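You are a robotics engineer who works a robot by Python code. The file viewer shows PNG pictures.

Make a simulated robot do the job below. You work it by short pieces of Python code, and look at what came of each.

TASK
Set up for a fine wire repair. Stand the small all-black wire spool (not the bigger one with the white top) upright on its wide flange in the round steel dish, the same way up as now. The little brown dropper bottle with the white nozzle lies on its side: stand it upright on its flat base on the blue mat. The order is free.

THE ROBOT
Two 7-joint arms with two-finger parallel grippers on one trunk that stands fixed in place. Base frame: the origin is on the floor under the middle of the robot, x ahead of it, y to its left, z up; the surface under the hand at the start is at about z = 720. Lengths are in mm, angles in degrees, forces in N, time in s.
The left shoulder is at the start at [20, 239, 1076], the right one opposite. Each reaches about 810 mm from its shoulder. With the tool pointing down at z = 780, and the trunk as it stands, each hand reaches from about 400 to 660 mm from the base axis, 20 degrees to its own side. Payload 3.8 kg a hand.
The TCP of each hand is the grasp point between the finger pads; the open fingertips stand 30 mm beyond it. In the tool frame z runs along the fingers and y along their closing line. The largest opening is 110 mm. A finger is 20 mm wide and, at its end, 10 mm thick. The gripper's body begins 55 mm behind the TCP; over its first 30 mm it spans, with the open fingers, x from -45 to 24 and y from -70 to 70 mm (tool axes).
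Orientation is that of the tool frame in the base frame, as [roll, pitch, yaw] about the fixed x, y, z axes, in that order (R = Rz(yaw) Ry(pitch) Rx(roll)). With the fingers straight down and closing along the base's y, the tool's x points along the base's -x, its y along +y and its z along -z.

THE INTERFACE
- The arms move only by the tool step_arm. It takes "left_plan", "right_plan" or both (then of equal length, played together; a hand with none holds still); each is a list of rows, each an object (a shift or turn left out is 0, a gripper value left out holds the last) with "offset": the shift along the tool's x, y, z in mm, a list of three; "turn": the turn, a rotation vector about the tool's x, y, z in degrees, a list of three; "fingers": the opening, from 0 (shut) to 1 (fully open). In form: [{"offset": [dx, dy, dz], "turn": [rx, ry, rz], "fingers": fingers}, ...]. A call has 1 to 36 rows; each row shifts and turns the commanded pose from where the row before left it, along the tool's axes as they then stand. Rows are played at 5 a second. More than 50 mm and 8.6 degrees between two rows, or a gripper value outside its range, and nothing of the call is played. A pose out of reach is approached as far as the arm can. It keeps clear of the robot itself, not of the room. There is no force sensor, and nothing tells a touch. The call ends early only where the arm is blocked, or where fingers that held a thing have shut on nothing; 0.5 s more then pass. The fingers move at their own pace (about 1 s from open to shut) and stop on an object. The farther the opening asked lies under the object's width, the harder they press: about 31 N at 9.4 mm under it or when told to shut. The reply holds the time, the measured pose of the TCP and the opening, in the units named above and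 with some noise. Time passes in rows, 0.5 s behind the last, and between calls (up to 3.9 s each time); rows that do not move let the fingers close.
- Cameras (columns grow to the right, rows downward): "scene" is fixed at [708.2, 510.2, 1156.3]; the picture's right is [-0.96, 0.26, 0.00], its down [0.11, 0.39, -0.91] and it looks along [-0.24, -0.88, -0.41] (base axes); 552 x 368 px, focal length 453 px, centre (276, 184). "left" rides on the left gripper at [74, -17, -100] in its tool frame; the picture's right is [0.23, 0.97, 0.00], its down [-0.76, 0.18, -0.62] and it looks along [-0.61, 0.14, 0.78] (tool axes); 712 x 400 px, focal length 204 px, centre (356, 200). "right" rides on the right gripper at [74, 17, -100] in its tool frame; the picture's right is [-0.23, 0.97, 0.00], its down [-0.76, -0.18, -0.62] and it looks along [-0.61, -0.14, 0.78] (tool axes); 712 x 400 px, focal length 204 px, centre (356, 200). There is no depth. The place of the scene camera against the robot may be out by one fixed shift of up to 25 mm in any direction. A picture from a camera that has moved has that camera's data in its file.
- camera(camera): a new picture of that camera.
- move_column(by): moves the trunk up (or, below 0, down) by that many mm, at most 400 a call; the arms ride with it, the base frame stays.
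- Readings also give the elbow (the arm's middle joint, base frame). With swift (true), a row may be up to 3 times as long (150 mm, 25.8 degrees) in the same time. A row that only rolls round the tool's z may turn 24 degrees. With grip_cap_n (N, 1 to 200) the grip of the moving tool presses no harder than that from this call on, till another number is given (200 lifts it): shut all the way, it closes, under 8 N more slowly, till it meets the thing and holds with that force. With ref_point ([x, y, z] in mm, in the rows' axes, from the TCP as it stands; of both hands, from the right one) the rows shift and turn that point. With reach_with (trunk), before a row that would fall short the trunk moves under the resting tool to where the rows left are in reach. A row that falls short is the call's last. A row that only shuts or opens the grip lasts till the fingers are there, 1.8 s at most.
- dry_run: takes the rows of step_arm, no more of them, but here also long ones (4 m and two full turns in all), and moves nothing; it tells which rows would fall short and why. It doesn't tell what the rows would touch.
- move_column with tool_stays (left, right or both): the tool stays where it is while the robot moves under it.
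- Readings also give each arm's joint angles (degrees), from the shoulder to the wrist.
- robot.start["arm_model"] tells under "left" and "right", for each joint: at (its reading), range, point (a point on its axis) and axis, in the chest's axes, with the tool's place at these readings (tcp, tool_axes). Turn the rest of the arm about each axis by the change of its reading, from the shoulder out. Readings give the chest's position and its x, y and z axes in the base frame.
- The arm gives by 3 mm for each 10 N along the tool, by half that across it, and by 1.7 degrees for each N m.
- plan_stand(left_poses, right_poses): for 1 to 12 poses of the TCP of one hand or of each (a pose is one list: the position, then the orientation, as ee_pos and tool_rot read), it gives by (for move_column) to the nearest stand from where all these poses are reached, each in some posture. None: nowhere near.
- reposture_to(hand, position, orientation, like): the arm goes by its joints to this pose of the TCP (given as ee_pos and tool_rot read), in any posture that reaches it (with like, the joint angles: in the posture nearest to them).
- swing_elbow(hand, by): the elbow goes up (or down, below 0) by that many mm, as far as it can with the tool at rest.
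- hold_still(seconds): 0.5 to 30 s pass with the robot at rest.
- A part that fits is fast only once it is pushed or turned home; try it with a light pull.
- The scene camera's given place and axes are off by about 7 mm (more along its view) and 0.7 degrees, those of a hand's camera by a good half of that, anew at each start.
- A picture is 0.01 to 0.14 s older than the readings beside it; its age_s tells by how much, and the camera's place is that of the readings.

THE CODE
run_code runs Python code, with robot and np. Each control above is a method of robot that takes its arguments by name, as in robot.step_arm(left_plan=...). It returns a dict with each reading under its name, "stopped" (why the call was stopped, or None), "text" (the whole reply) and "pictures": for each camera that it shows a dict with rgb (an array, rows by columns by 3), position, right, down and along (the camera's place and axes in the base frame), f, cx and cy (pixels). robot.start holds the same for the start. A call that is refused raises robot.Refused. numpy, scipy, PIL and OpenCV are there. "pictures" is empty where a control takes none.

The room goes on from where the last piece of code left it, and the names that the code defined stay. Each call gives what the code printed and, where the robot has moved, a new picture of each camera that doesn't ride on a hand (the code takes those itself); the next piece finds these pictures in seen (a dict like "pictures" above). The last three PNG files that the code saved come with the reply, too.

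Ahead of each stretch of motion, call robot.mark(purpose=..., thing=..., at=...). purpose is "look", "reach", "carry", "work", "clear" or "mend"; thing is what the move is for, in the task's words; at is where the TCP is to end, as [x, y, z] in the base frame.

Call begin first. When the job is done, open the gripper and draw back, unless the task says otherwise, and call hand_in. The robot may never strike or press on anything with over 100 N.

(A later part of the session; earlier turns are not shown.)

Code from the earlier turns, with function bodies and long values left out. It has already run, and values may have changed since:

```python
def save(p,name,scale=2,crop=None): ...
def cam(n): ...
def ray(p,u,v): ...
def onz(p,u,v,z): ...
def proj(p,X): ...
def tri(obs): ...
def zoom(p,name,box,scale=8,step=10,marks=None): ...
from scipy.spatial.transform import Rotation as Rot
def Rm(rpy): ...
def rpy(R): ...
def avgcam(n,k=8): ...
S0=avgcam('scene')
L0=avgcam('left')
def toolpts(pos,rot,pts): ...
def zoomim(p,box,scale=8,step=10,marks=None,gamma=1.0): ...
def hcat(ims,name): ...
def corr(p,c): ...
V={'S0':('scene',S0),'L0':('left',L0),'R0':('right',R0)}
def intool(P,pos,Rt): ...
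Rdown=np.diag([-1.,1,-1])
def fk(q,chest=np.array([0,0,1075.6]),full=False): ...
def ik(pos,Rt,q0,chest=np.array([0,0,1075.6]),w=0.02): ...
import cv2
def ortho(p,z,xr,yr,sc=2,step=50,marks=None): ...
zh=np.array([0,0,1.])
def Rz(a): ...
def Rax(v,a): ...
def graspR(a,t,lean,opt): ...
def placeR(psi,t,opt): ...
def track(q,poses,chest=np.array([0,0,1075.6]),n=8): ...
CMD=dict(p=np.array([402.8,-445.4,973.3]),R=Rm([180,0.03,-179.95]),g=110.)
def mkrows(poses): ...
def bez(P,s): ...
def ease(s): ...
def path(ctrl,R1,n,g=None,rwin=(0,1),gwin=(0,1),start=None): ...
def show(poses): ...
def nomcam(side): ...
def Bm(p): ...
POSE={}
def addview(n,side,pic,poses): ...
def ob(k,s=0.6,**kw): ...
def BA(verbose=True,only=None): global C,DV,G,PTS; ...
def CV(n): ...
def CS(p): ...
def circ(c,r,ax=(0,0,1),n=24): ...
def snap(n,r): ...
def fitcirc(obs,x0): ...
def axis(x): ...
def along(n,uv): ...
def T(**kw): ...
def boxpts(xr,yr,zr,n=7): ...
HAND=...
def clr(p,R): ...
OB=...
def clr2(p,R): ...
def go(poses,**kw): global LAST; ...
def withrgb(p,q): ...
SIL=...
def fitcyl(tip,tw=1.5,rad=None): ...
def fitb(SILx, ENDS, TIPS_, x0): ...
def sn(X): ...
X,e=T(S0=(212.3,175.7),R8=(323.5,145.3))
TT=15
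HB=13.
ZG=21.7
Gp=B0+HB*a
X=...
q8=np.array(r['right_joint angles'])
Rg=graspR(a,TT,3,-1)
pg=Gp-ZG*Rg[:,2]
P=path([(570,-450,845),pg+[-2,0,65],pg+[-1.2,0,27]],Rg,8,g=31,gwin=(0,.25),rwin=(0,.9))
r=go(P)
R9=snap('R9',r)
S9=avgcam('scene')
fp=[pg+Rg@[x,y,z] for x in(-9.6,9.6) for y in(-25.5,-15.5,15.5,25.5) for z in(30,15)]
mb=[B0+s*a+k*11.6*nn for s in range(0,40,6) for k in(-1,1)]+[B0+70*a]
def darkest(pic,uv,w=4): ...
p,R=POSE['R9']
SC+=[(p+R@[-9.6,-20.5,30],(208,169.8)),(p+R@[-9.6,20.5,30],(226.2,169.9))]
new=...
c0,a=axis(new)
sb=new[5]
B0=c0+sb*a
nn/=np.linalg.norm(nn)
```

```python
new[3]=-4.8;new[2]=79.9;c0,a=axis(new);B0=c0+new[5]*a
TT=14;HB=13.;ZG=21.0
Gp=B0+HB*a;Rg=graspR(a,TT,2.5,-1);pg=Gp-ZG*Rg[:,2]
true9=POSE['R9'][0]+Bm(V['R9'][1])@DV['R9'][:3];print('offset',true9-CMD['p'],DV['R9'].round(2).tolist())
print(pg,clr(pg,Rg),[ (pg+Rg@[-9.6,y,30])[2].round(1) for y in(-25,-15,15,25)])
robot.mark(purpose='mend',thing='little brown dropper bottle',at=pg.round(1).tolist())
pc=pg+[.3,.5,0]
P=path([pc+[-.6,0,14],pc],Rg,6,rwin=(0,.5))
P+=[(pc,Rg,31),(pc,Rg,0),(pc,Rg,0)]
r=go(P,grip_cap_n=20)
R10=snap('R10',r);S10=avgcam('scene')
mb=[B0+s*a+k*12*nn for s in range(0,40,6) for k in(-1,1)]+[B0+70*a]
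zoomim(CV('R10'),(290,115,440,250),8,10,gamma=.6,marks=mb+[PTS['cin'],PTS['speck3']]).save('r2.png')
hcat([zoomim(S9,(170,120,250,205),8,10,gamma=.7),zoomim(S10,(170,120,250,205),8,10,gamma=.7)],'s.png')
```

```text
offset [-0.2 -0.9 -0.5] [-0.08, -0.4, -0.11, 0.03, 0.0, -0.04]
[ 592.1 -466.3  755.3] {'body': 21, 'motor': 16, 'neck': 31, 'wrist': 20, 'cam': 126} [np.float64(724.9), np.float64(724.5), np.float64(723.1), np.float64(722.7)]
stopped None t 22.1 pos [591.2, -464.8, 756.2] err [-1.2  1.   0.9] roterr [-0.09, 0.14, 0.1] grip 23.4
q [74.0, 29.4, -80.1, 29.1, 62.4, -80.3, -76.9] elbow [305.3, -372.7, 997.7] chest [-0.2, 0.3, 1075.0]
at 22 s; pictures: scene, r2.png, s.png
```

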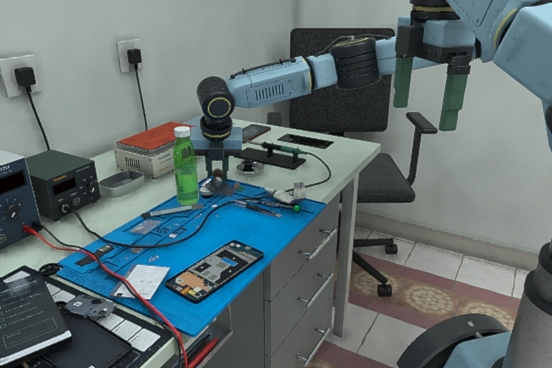

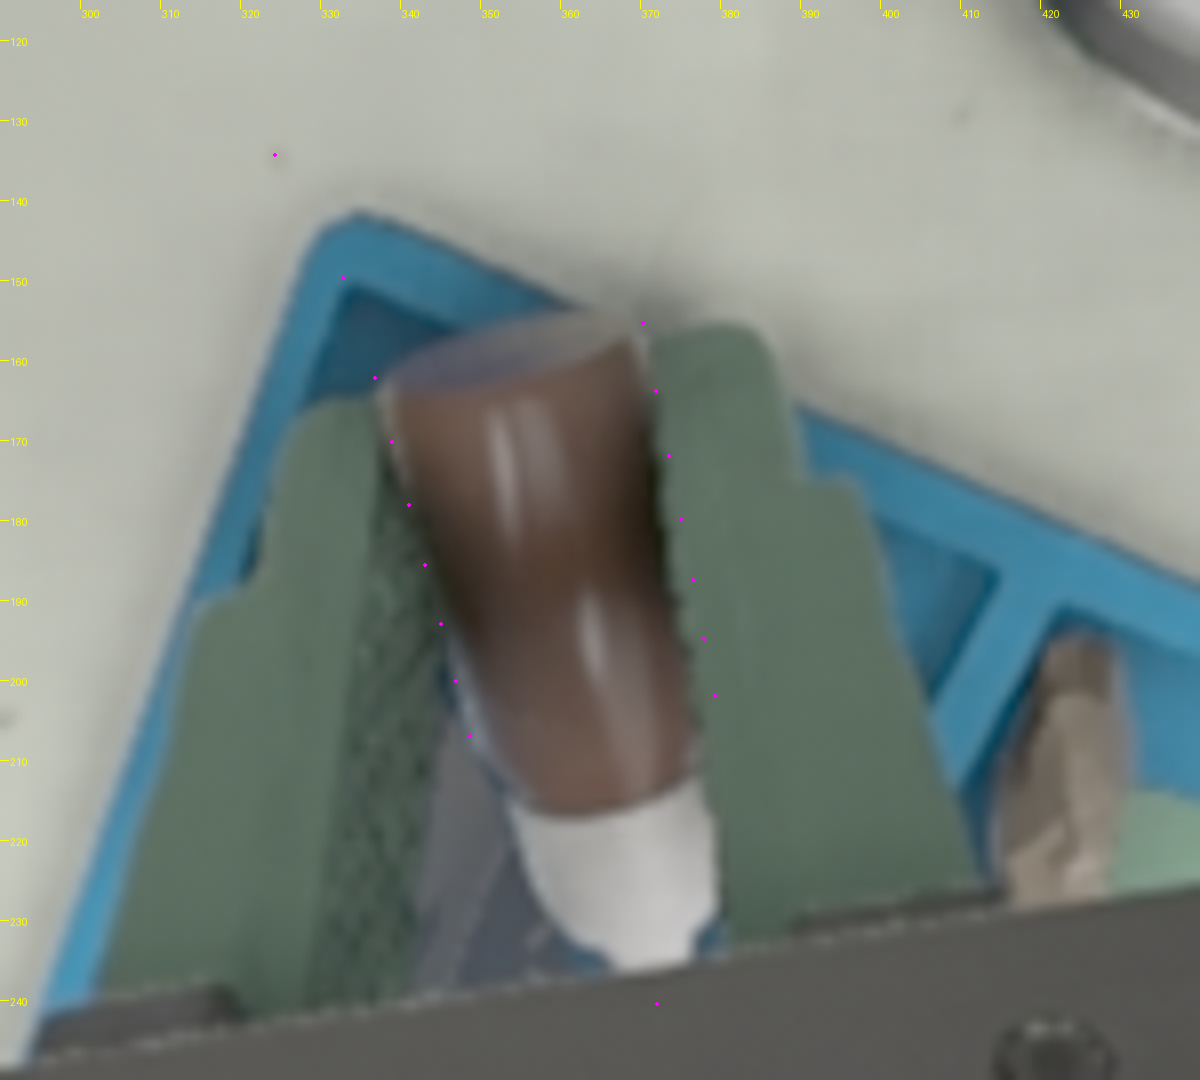

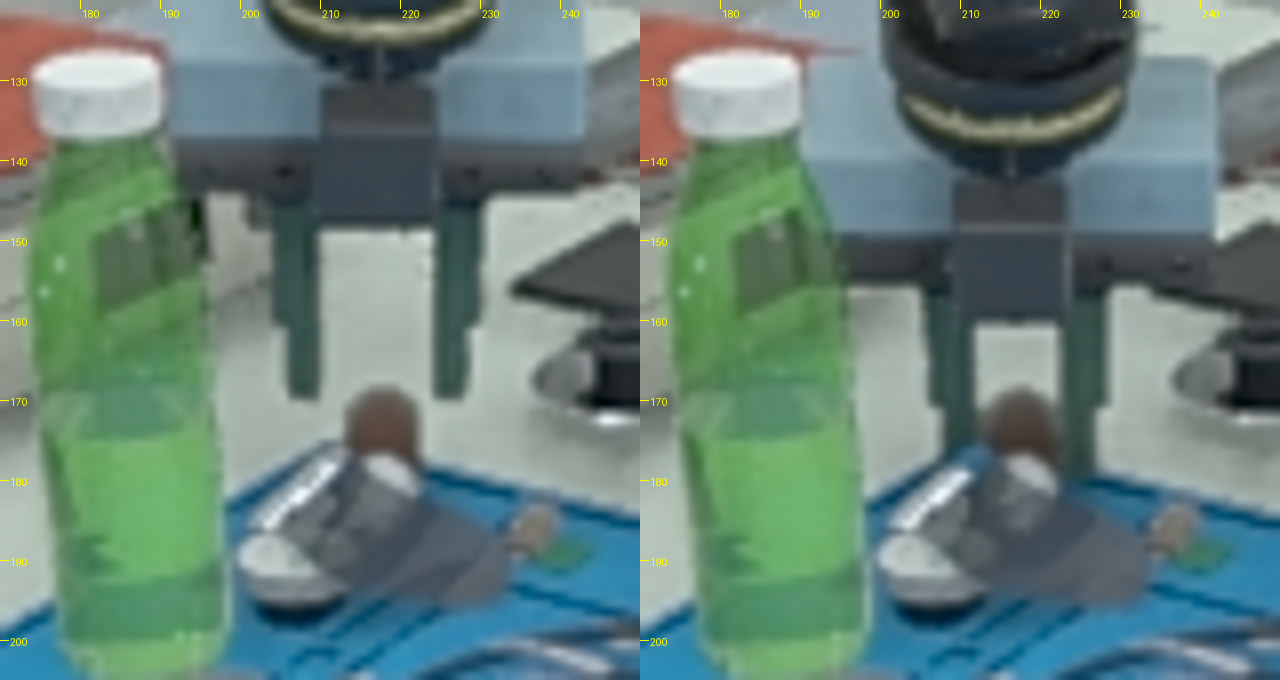

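```python
pl=CMD['p']+[-2,0,12]
robot.mark(purpose='mend',thing='little brown dropper bottle',at=pl.round(1).tolist())
r=go(path([pl],Rg,5))
R11=snap('R11',r);S11=avgcam('scene')
hcat([zoomim(R10,(315,135,405,245),7,10,gamma=.6),zoomim(R11,(315,135,405,245),7,10,gamma=.6)],'r2.png')
hcat([zoomim(S10,(185,145,250,205),10,10,gamma=.7),zoomim(S11,(185,145,250,205),10,10,gamma=.7)],'s.png')
```

```text
stopped None t 23.5 pos [591.2, -465.3, 767.6] err [0.8 0.5 0.3] roterr [-0.09, 0.14, 0.1] grip 23.4
q [74.5, 31.4, -80.0, 33.2, 62.1, -82.1, -75.4] elbow [303.4, -381.9, 1002.2] chest [0.1, 0.0, 1075.0]
at 24 s; pictures: scene, r2.png, s.png
```

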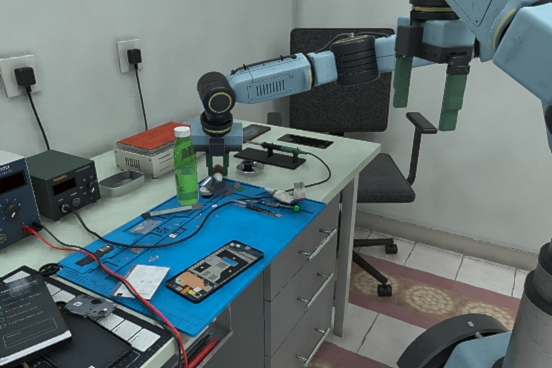

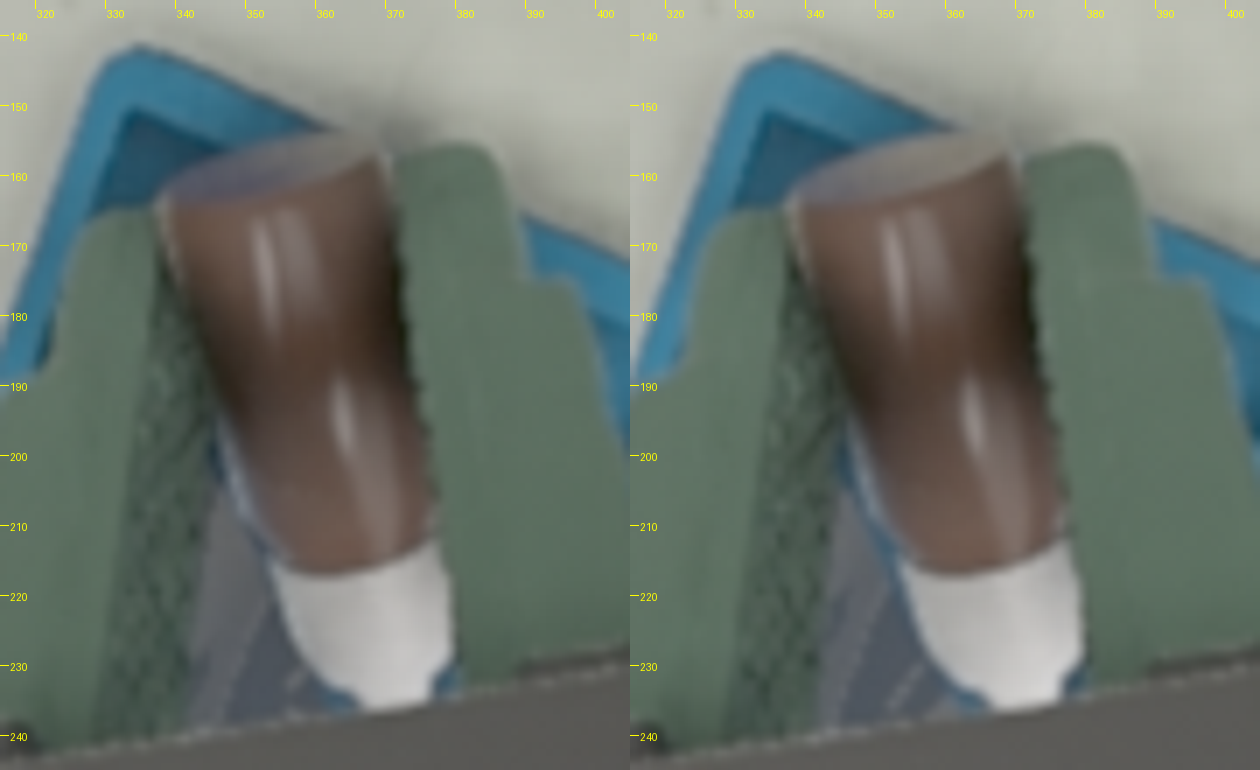

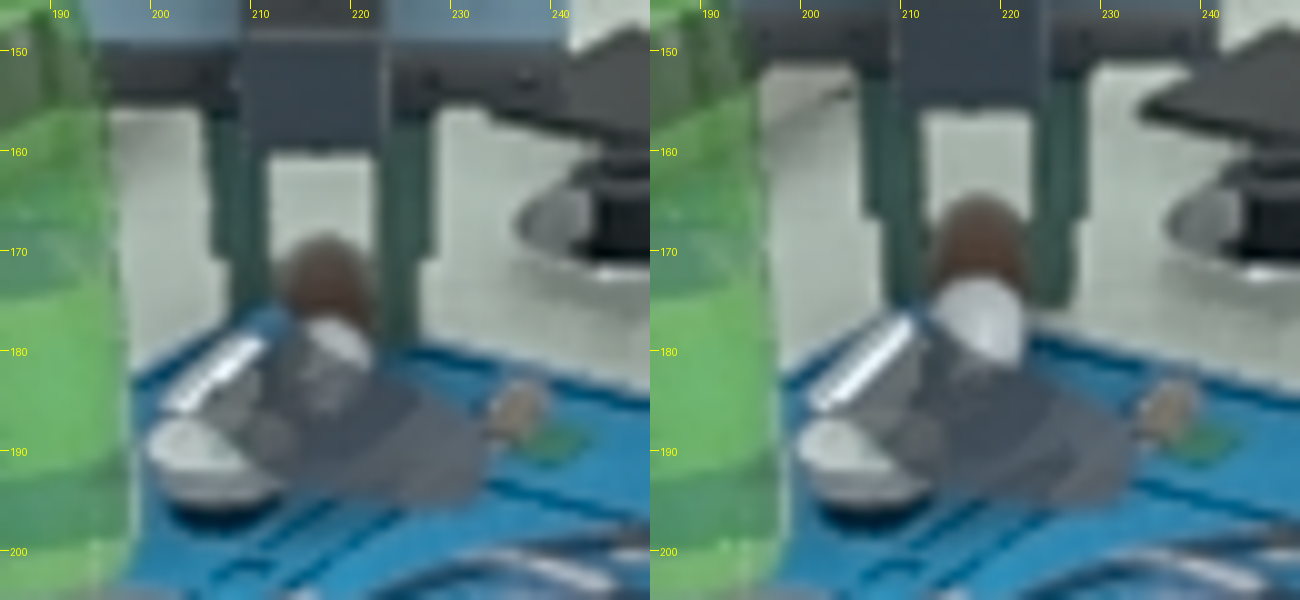

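```python
def trap(u,a0=.25):
    u=np.clip(u,0,1);ss=np.linspace(0,1,501);v=np.sin(np.pi/2*np.clip(np.minimum(ss,1-ss)/a0,0,1));c=np.r_[0,np.cumsum((v[1:]+v[:-1])/2)];return np.interp(u,ss,c/c[-1])
def path2(ctrl,R1,n,rwin):
    P=path(ctrl,R1,n);rv=Rot.from_matrix(R1@CMD['R'].T).as_rotvec()
    return [(p,Rot.from_rotvec(rv*trap(((i+1)/n-rwin[0])/(rwin[1]-rwin[0]))).as_matrix()@CMD['R'],g) for i,(p,R,g) in enumerate(P)]
ZG=21.7;HB=13.0
at_=Rg.T@a
BOT=np.array([q for s in(-HB,0,25,57) for q in circ(np.array([0,0,ZG])+s*at_,12,at_,8)])
OB['tail']=((455,-295),15,783)
Rp=placeR(-30,TT,-1);Bp=np.array([540,-198,720.2]);pp=Bp+[0,0,HB]-ZG*Rp[:,2];print(Rp@at_*100,pp)
ph=pp+[0,0,15];p0=CMD['p']
P=path2([p0+[-12,0,90],p0+[-70,10,110],(500,-280,880),ph+[0,0,125],ph],Rp,28,(.09,.92))
show(P);show(P+[(pp,Rp,0)])
LH=np.array([355.2,-34.4,1010.6])+np.vstack([boxpts((-12,12),(-70,70),(-55,30)),HAND['body']])@Rdown.T
q=np.array(r['right_joint angles'])
for p,R,g in P[1::2]+[(pp,Rp,0)]:
    W=p+np.vstack(list(HAND.values()))@R.T;q,e=ik(p,R,q)
    print(p+ZG*R[:,2],list(clr2(p,R).values()),'left',round(np.linalg.norm(W[:,None]-LH[None],axis=2).min()),q.round(0))
print(list(clr2(pp,Rp)))
```

```text
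[  0.   0. 100.] [ 521.8 -187.5  738.4]
rows 28 max mm 23.59080145630746 max deg 6.980633478088213
every row is in reach
rows 29 max mm 23.59080145630746 max deg 6.980633478088213
every row is in reach
[ 589.3 -472.8  752. ] [77, 118, 118, 0, 37, 134, 83, 18] left 316 [ 75.  33. -80.  36.  62. -83. -74.]
[ 586.5 -472.1  767.1] [83, 121, 117, 0, 40, 136, 98, 25] left 313 [ 75.  36. -79.  42.  62. -85. -71.]
[ 580.1 -468.   790.4] [91, 124, 117, 19, 49, 136, 123, 39] left 305 [ 75.  44. -76.  56.  63. -85. -60.]
[ 567.5 -453.4  816.6] [100, 132, 125, 45, 68, 132, 147, 60] left 284 [ 73.  52. -73.  72.  64. -83. -44.]
[ 552.7 -422.5  836.3] [91, 143, 150, 62, 93, 121, 159, 84] left 245 [ 70.  59. -70.  89.  62. -80. -24.]
[ 541.6 -381.1  847. ] [70, 152, 183, 73, 123, 106, 157, 112] left 196 [ 67.  62. -68. 102.  55. -77.  -3.]
[ 535.2 -335.4  851. ] [62, 170, 222, 88, 158, 84, 149, 140] left 143 [ 62.  60. -66. 112.  43. -77.  19.]
[ 532.8 -289.7  848.5] [65, 207, 252, 111, 194, 74, 128, 167] left 87 [ 58.  55. -66. 118.  28. -81.  38.]
[ 533.8 -248.4  837.9] [72, 237, 283, 134, 226, 78, 109, 194] left 36 [ 53.  47. -67. 118.  11. -87.  54.]
[ 536.6 -217.7  817.5] [73, 260, 311, 151, 249, 69, 90, 216] left 23 [ 48.  39. -70. 114.  -6. -91.  68.]
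[ 539.  -202.8  791.3] [61, 279, 332, 159, 261, 60, 73, 234] left 58 [ 44.  32. -72. 107. -19. -93.  81.]
[ 539.9 -198.7  768.5] [68, 290, 341, 162, 264, 67, 43, 244] left 96 [ 41.  28. -74. 100. -28. -94.  91.]
[ 540.  -198.1  753.5] [69, 291, 342, 163, 264, 68, 28, 246] left 116 [ 40.  26. -74.  96. -30. -94.  96.]
[ 540.  -198.   748.2] [68, 291, 342, 163, 264, 67, 24, 246] left 121 [ 39.  26. -74.  95. -31. -94.  96.]
[ 540.  -198.   733.2] [67, 291, 342, 163, 264, 67, 18, 246] left 136 [ 39.  25. -75.  93. -32. -92.  98.]
['glue', 'iron', 'iron2', 'film', 'dish', 'tail', 'table', 'green']
at 24 s; pictures: scene
```

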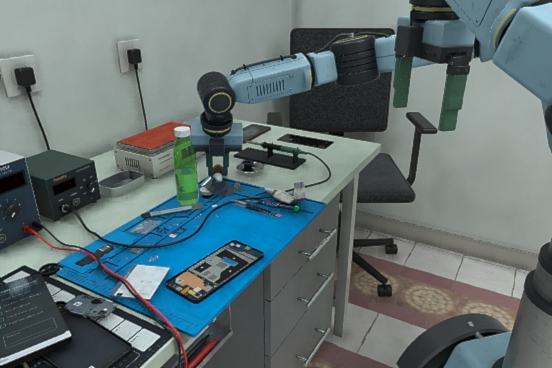

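```python
from scipy.spatial import cKDTree
LT=cKDTree(LH);HA=np.vstack(list(HAND.values()))
best=[]
for psi in(-30,-26):
  Rp=placeR(psi,TT,-1);pp=Bp+[0,0,HB]-ZG*Rp[:,2];ph=pp+[0,0,15]
  for x3 in(500,530):
   for z3 in(830,855,880):
    for h4 in(50,80,110):
     for w in(.76,.84,.92):
        P=path2([p0+[-12,0,90],p0+[-70,10,110],(x3,-280,z3),ph+[0,0,h4],ph],Rp,28,(.08,w))
        cs=[clr2(p,R) for p,R,g in P[8:22]]
        ob_=min(min(v for k,v in c.items() if k!='table') for c in cs);tb=min(c['table'] for c in cs)
        lf=min(LT.query(p+HA@R.T)[0].min() for p,R,g in P[10:])
        md=max(np.linalg.norm(x['turn']) for x in mkrows(P))
        if md<8.55:best.append((min(ob_,lf),ob_,round(lf),tb,psi,x3,z3,h4,w,round(md,1)))
best.sort(reverse=True);print(*best[:12],sep='\n')
```

```text
(np.float64(47.97305457654737), 48, 48, 60, -26, 500, 855, 110, 0.76, np.float64(8.4))
(47, 47, 49, 60, -30, 500, 830, 110, 0.76, np.float64(8.5))
(47, 47, 48, 59, -30, 500, 880, 80, 0.76, np.float64(8.5))
(47, 47, 47, 61, -26, 530, 830, 110, 0.84, np.float64(7.5))
(46, 46, 48, 62, -26, 500, 830, 110, 0.84, np.float64(7.5))
(46, 46, 48, 61, -26, 500, 880, 80, 0.84, np.float64(7.5))
(46, 46, 48, 60, -26, 530, 855, 110, 0.76, np.float64(8.4))
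(46, 46, 47, 59, -30, 530, 880, 80, 0.76, np.float64(8.5))
(45, 45, 48, 61, -26, 530, 880, 80, 0.84, np.float64(7.5))
(45, 45, 46, 60, -30, 500, 855, 80, 0.84, np.float64(7.6))
(44, 44, 53, 59, -26, 500, 830, 110, 0.76, np.float64(8.4))
(44, 44, 45, 65, -30, 530, 830, 80, 0.92, np.float64(6.9))
at 24 s; pictures: none, as the robot has not moved
```

```python
Rp=placeR(-28,TT,-1);pp=Bp+[0,0,HB]-ZG*Rp[:,2];ph=pp+[0,0,15]
P=path2([p0+[-12,0,90],p0+[-70,10,110],(510,-280,833),ph+[0,0,110],ph],Rp,28,(.08,.8))
show(P);print(clr2(pp,Rp),min(LT.query(p+HA@R.T)[0].min() for p,R,g in P),[clr2(p,R)['film'] for p,R,g in P[:8]],[clr2(p,R)['green'] for p,R,g in P[:8]])
robot.mark(purpose='carry',thing='little brown dropper bottle',at=pp.round(1).tolist())
r=go(P)
R12=snap('R12',r);S12=avgcam('scene');L12=avgcam('left')
save(R12,'r.png',2)
p,R=POSE['R12'];g8=p+ZG*R[:,2];a8=R@at_
m=circ(g8-HB*a8,11.8,a8,12)+circ(g8+(43-HB)*a8,10.3,a8,12)+[g8+(70-HB)*a8]
hcat([zoomim(CV('R12'),(315,135,405,245),7,10,gamma=.6,marks=m),zoomim(R11,(315,135,405,245),7,10,gamma=.6)],'r2.png')
zoomim(CS(S12),(225,170,355,280),9,10,gamma=.7,marks=m).save('s.png')
```

```text
rows 28 max mm 22.318602066205937 max deg 7.975237943141436
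every row is in reach
{'glue': 64, 'iron': 288, 'iron2': 339, 'film': 163, 'dish': 263, 'tail': 64, 'table': 15, 'green': 245} 45.91843254081522 [0, 0, 0, 0, 4, 17, 30, 40] [17, 18, 21, 26, 34, 42, 55, 65]
stopped None t 29.6 pos [521.4, -188.5, 753.0] err [-0.  -0.4 -0.4] roterr [0.0, 0.11, -0.09] grip 23.4
q [39.0, 26.8, -74.1, 96.1, -31.0, -91.7, 95.7] elbow [215.6, -360.5, 847.9] chest [0.1, -0.1, 1075.2]
at 30 s; pictures: scene, r.png, r2.png, s.png
```

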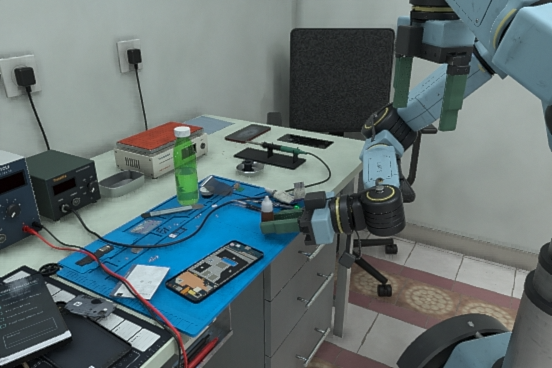

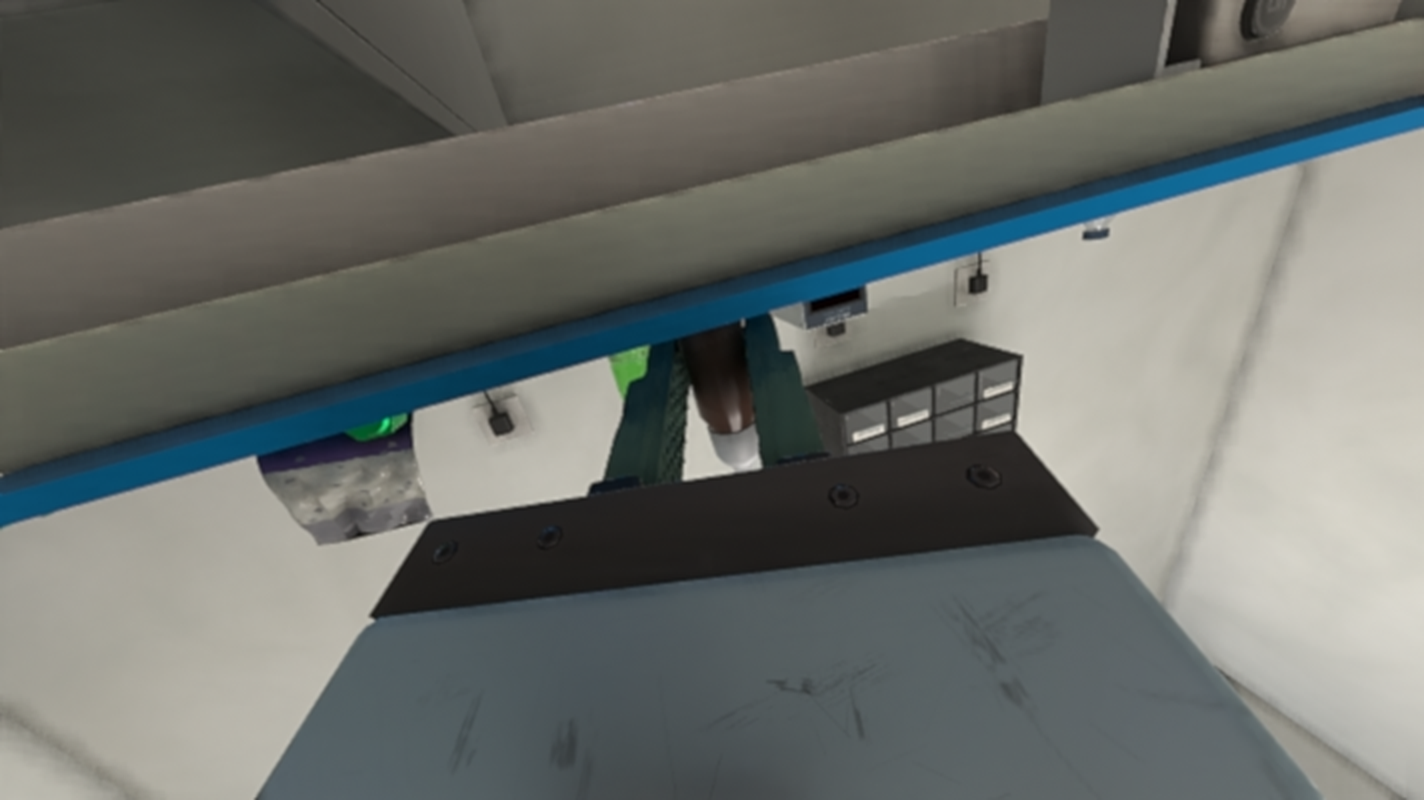

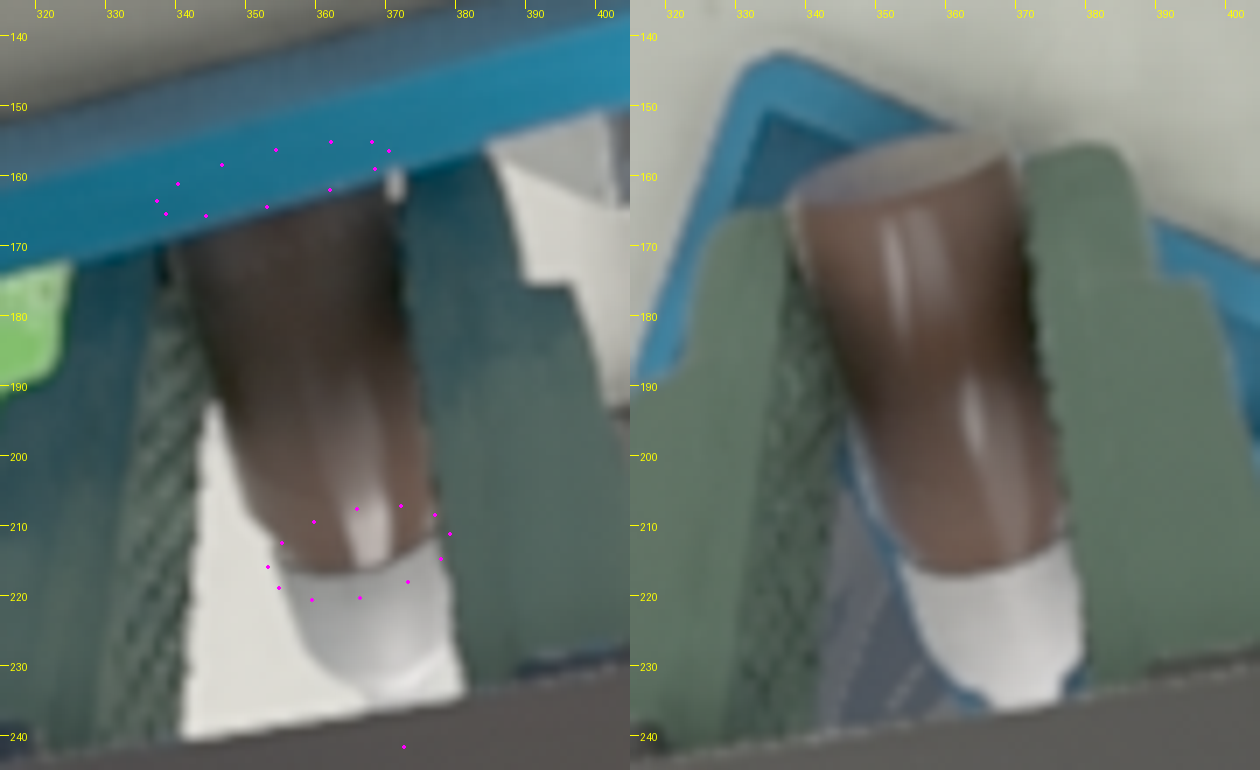

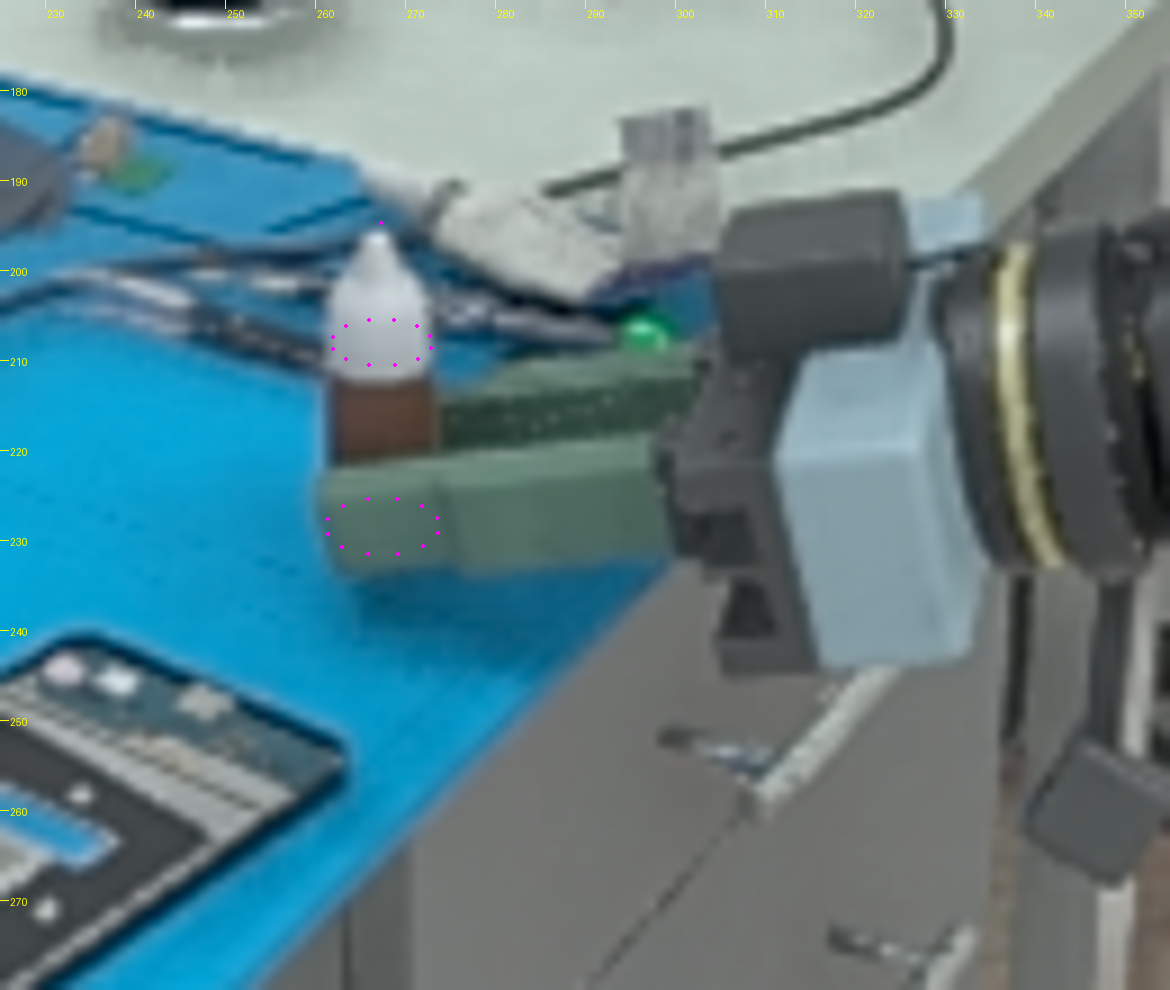

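```python
pf=pp.copy();pf[2]=739.2
robot.mark(purpose='carry',thing='little brown dropper bottle',at=pf.round(1).tolist())
r=go(path([pf],Rp,5))
R13=snap('R13',r);S13=avgcam('scene');L13=avgcam('left')
m=circ(Bp,11.8,zh,12)+circ(Bp+[0,0,42],10.3,zh,12)+[Bp+[0,0,69.5]]
hcat([zoomim(S12,(245,185,315,260),9,10,gamma=.7),zoomim(CS(S13),(245,185,315,260),9,10,gamma=.7,marks=m)],'s.png')
hcat([zoomim(R12,(315,135,405,245),7,10,gamma=.6),zoomim(R13,(315,135,405,245),7,10,gamma=.6)],'r2.png')
g0=S12['rgb'].mean(2).astype(np.float32);g1=S13['rgb'].mean(2).astype(np.float32)
print('expected px shift',proj(CS(S12),pf+[18,-10,30])-proj(CS(S12),ph+[18,-10,30]))
for g in(g0,g1):print(g[206:226,265:270].mean(1).round(0))
```

```text
stopped None t 30.7 pos [521.3, -188.3, 741.8] err [-0.1 -0.2  2.6] roterr [-0.05, -0.2, -0.31] grip 23.4
q [38.9, 26.3, -75.3, 93.9, -31.6, -91.0, 97.7] elbow [213.7, -357.5, 843.5] chest [-0.4, 0.1, 1074.9]
expected px shift [0.  6.9]
[159. 155. 151. 144. 141. 140.  75.  41.  42.  42.  40.  39.  37.  32.
  33.  61.  87.  87.  83.  71.]
[159. 173. 178. 178. 169. 157. 152. 147. 141. 137. 135. 120.  55.  38.
  41.  40.  37.  35.  33.  28.]
at 31 s; pictures: scene, s.png, r2.png
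```

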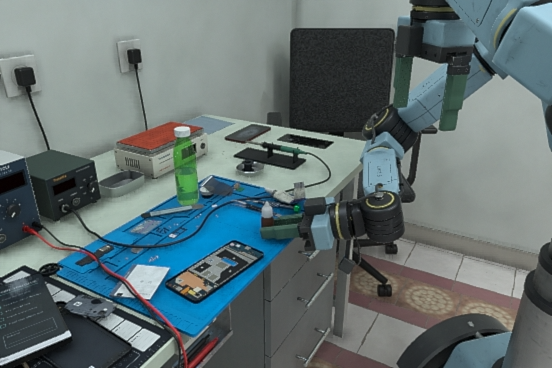

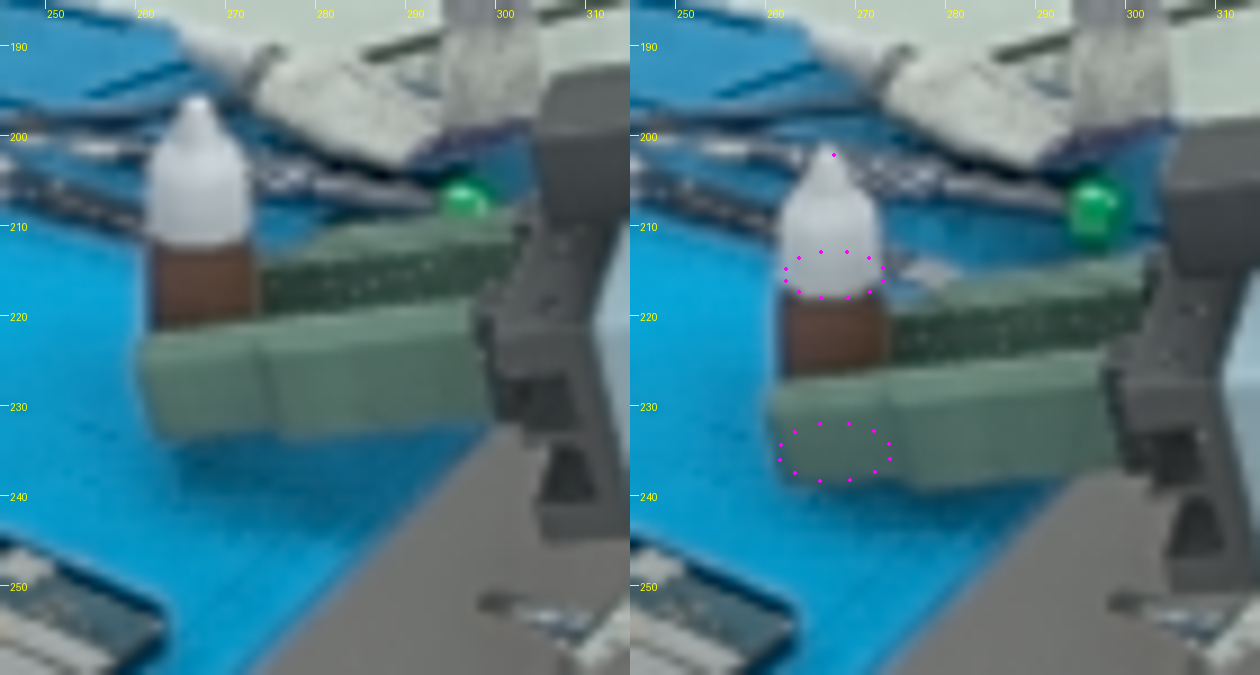

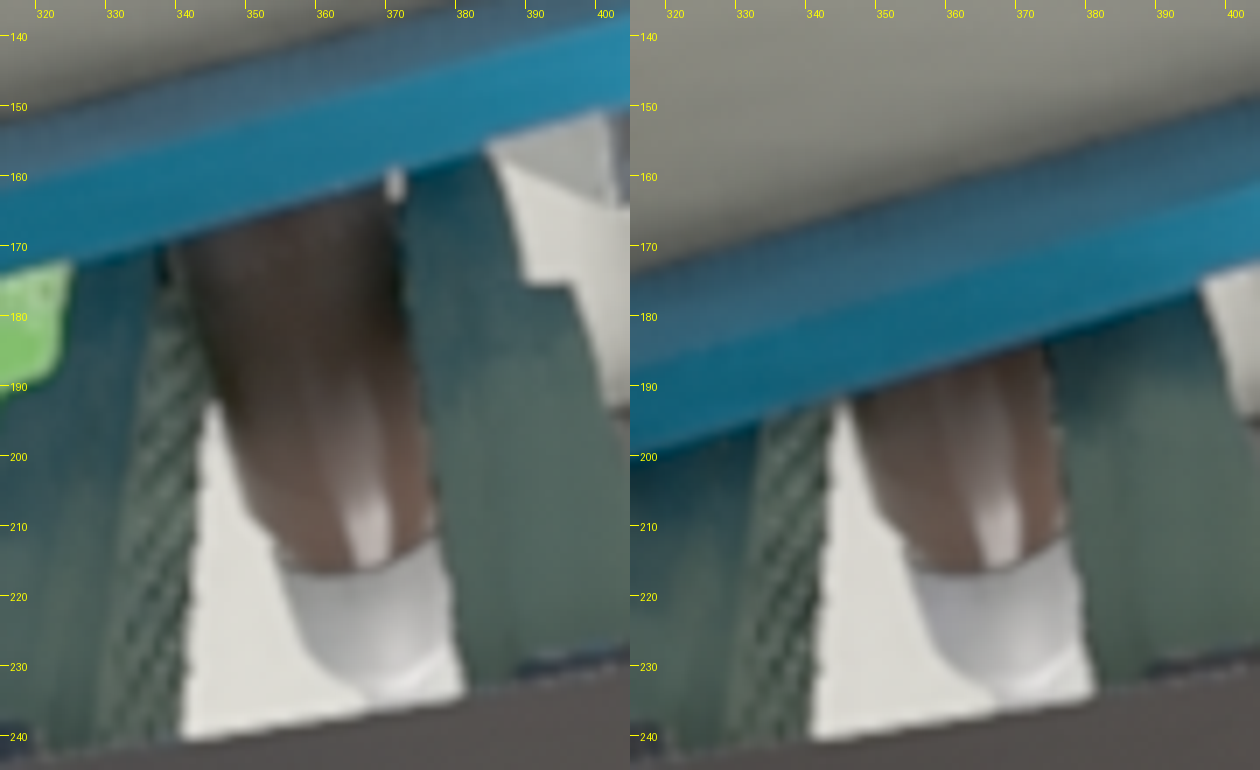

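```python
S14=avgcam('scene');R14=avgcam('right')
print(S14['rgb'].mean(2)[206:226,265:270].mean(1).round(0))
print(R12['position'],R13['position'],R14['position'])
for pic in(R12,R13,R14):
    col=pic['rgb'][130:215,420,0];i=np.argmax(np.diff(col)[5:60])+5;print(130+i,col[i-2:i+4].round(0))
# mat rim and underside heights, seen edge-on
e0=np.array([452.5,-220.5,0]);en=np.array([.705,-.709,0])
for n,uvs in(('R12',[(356,163.7),(356,150.3)]),('R13',[(356,187.5),(356,175)])):
    for uv in uvs:
        o,d=ray(CV(n),*uv);print(n,o+d*((e0-o)@en)/(d@en))
zoomim(withrgb(CV('L0'),L13),(195,90,345,210),8,10,gamma=.7,marks=m).save('l.png')
```

```text
[159. 173. 177. 178. 168. 156. 151. 147. 141. 137. 135. 120.  55.  38.
  40.  40.  37.  35.  33.  28.]
[ 429.4 -118.8  705.3] [ 430.  -118.4  693.8] [ 430.  -118.4  693.8]
166 [ 45.  44.  57.  93. 121. 127.]
168 [ 17.  26.  50.  89. 114. 118.]
168 [ 18.  27.  50.  90. 114. 119.]
R12 [ 502.2 -171.   726. ]
R12 [ 503.2 -170.1  720. ]
R13 [ 500.6 -172.7  725.1]
R13 [ 501.6 -171.7  719.1]
at 31 s; pictures: l.png
```

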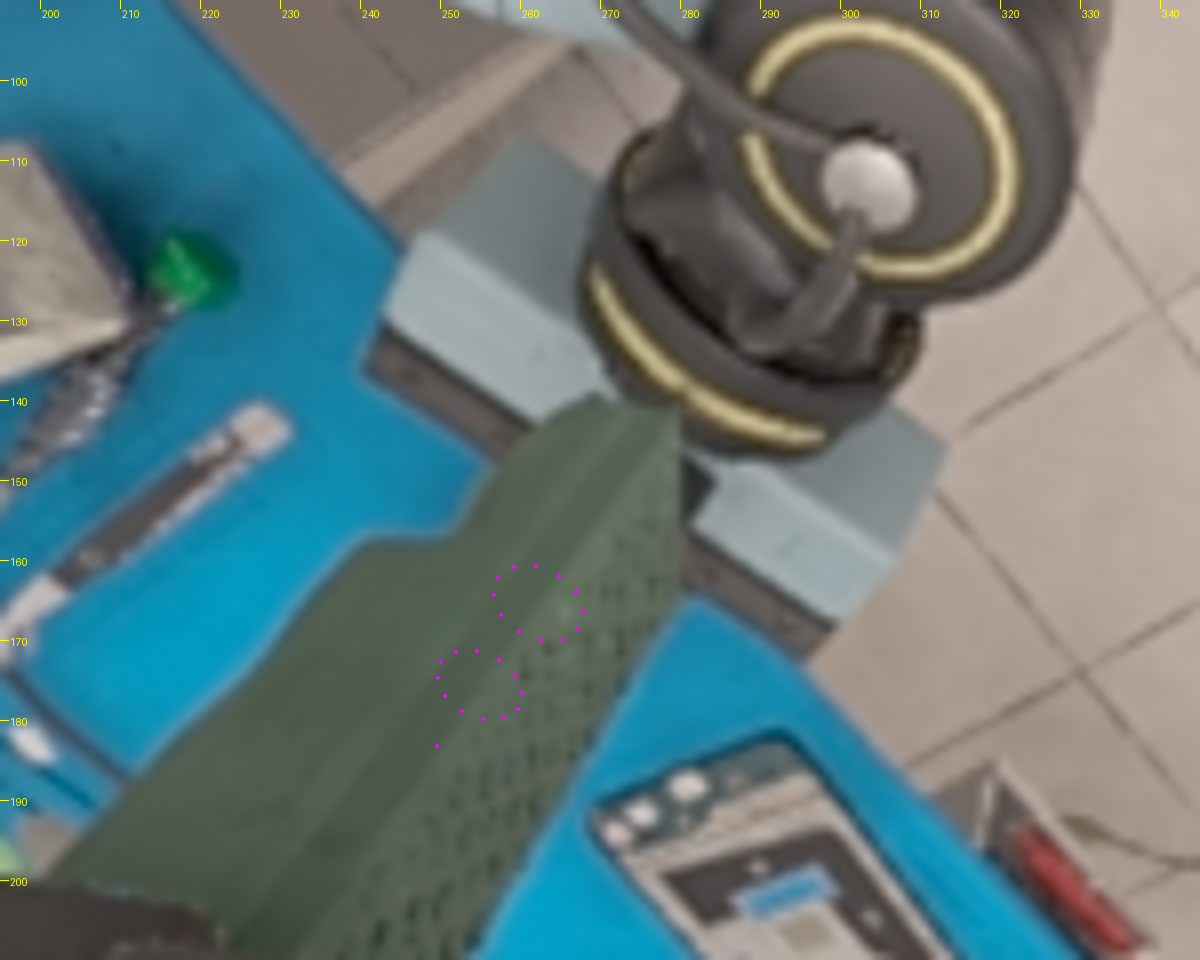

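```python
p1=pf+[0,0,2.4];pe=p1-95*Rp[:,2]+[0,0,30]
P=[(p1,Rp,0),(p1,Rp,46),(p1,Rp,46)]
P+=path([p1-45*Rp[:,2]+[0,0,6],pe],Rp,8,g=110,gwin=(.45,1),start=(p1,Rp,46))
show(P);print(min(LT.query(p+HA@R.T)[0].min() for p,R,g in P))
robot.mark(purpose='clear',thing='little brown dropper bottle',at=pe.round(1).tolist())
r=go(P)
S15=avgcam('scene');L15=avgcam('left');R15=snap('R15',r)
m=circ(Bp+[0,0,1.8],11.8,zh,12)+[Bp+[0,0,71]]
hcat([zoomim(S0,(165,115,325,275),4,20,gamma=.8),zoomim(S15,(165,115,325,275),4,20,gamma=.8)],'s.png')
hcat([zoomim(L0,(45,80,225,215),4,20,gamma=.8),zoomim(L15,(45,80,225,215),4,20,gamma=.8)],'l.png')
hcat([zoomim(R15,(290,80,440,220),5,20,gamma=.8),zoomim(S15,(225,150,295,250),7,10,gamma=.7)],'r.png')
```

```text
rows 11 max mm 20.402850708074787 max deg 9.148333887228901e-16
every row is in reach
95.03993703000926
stopped None t 33.4 pos [441.6, -143.5, 795.1] err [1.6 1.3 0.5] roterr [0.01, -0.23, 0.29] grip 109.7
q [33.0, 24.0, -73.8, 112.7, -39.0, -106.4, 86.0] elbow [194.6, -343.6, 825.2] chest [0.1, 0.0, 1075.1]
at 33 s; pictures: scene, s.png, l.png, r.png
```

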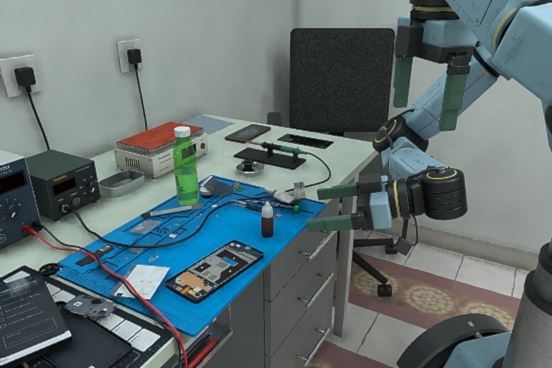

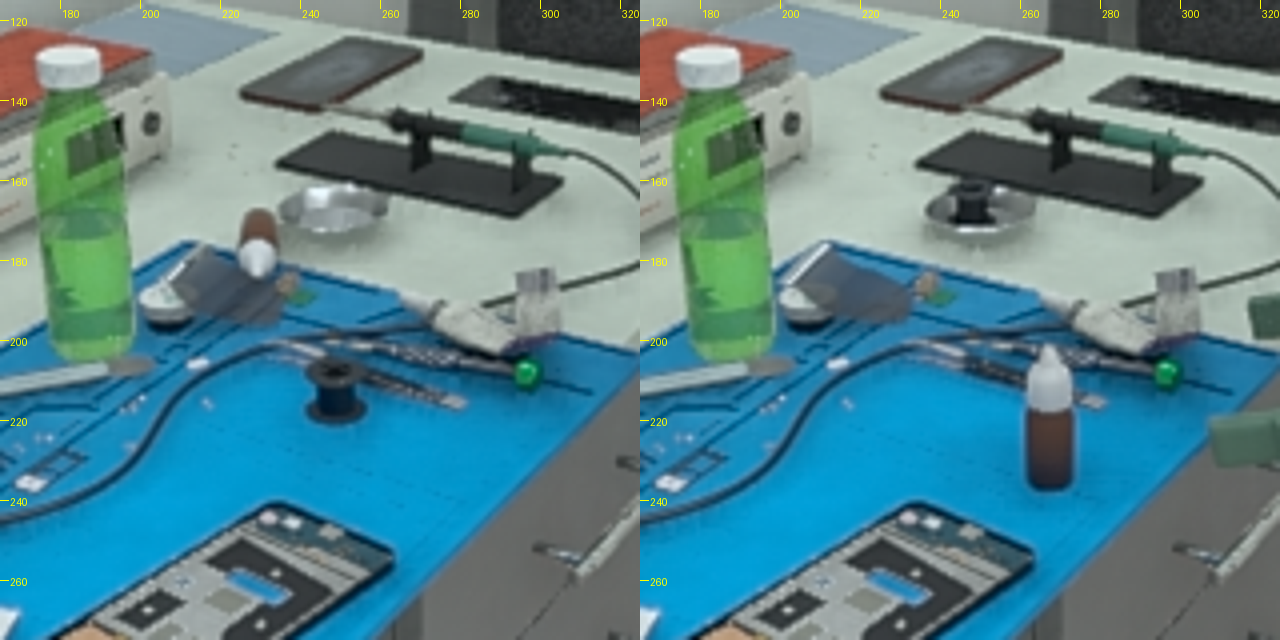

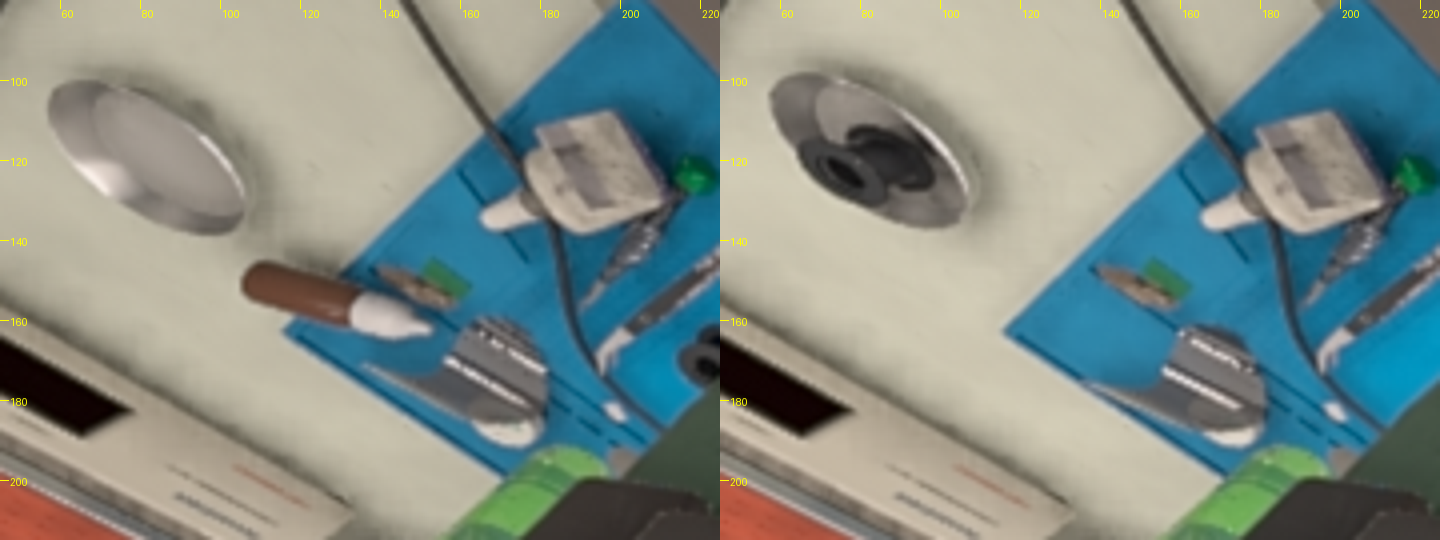

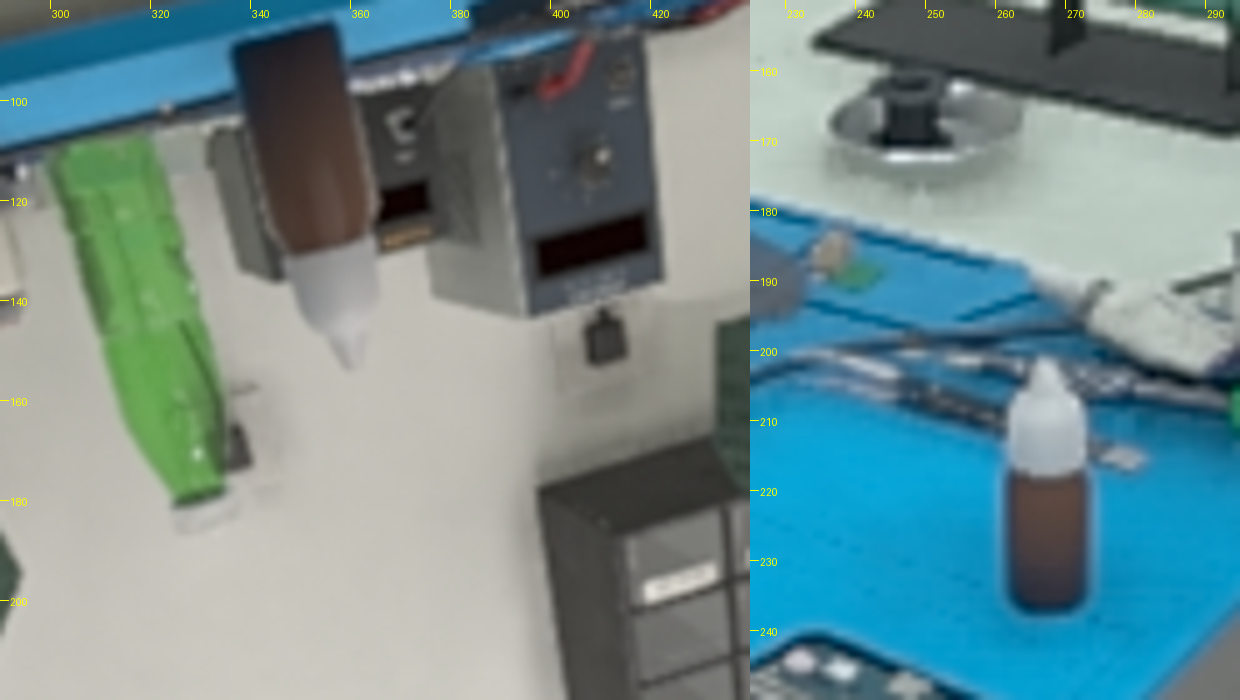

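Request:
hand_in()

```text
Handed in.
```

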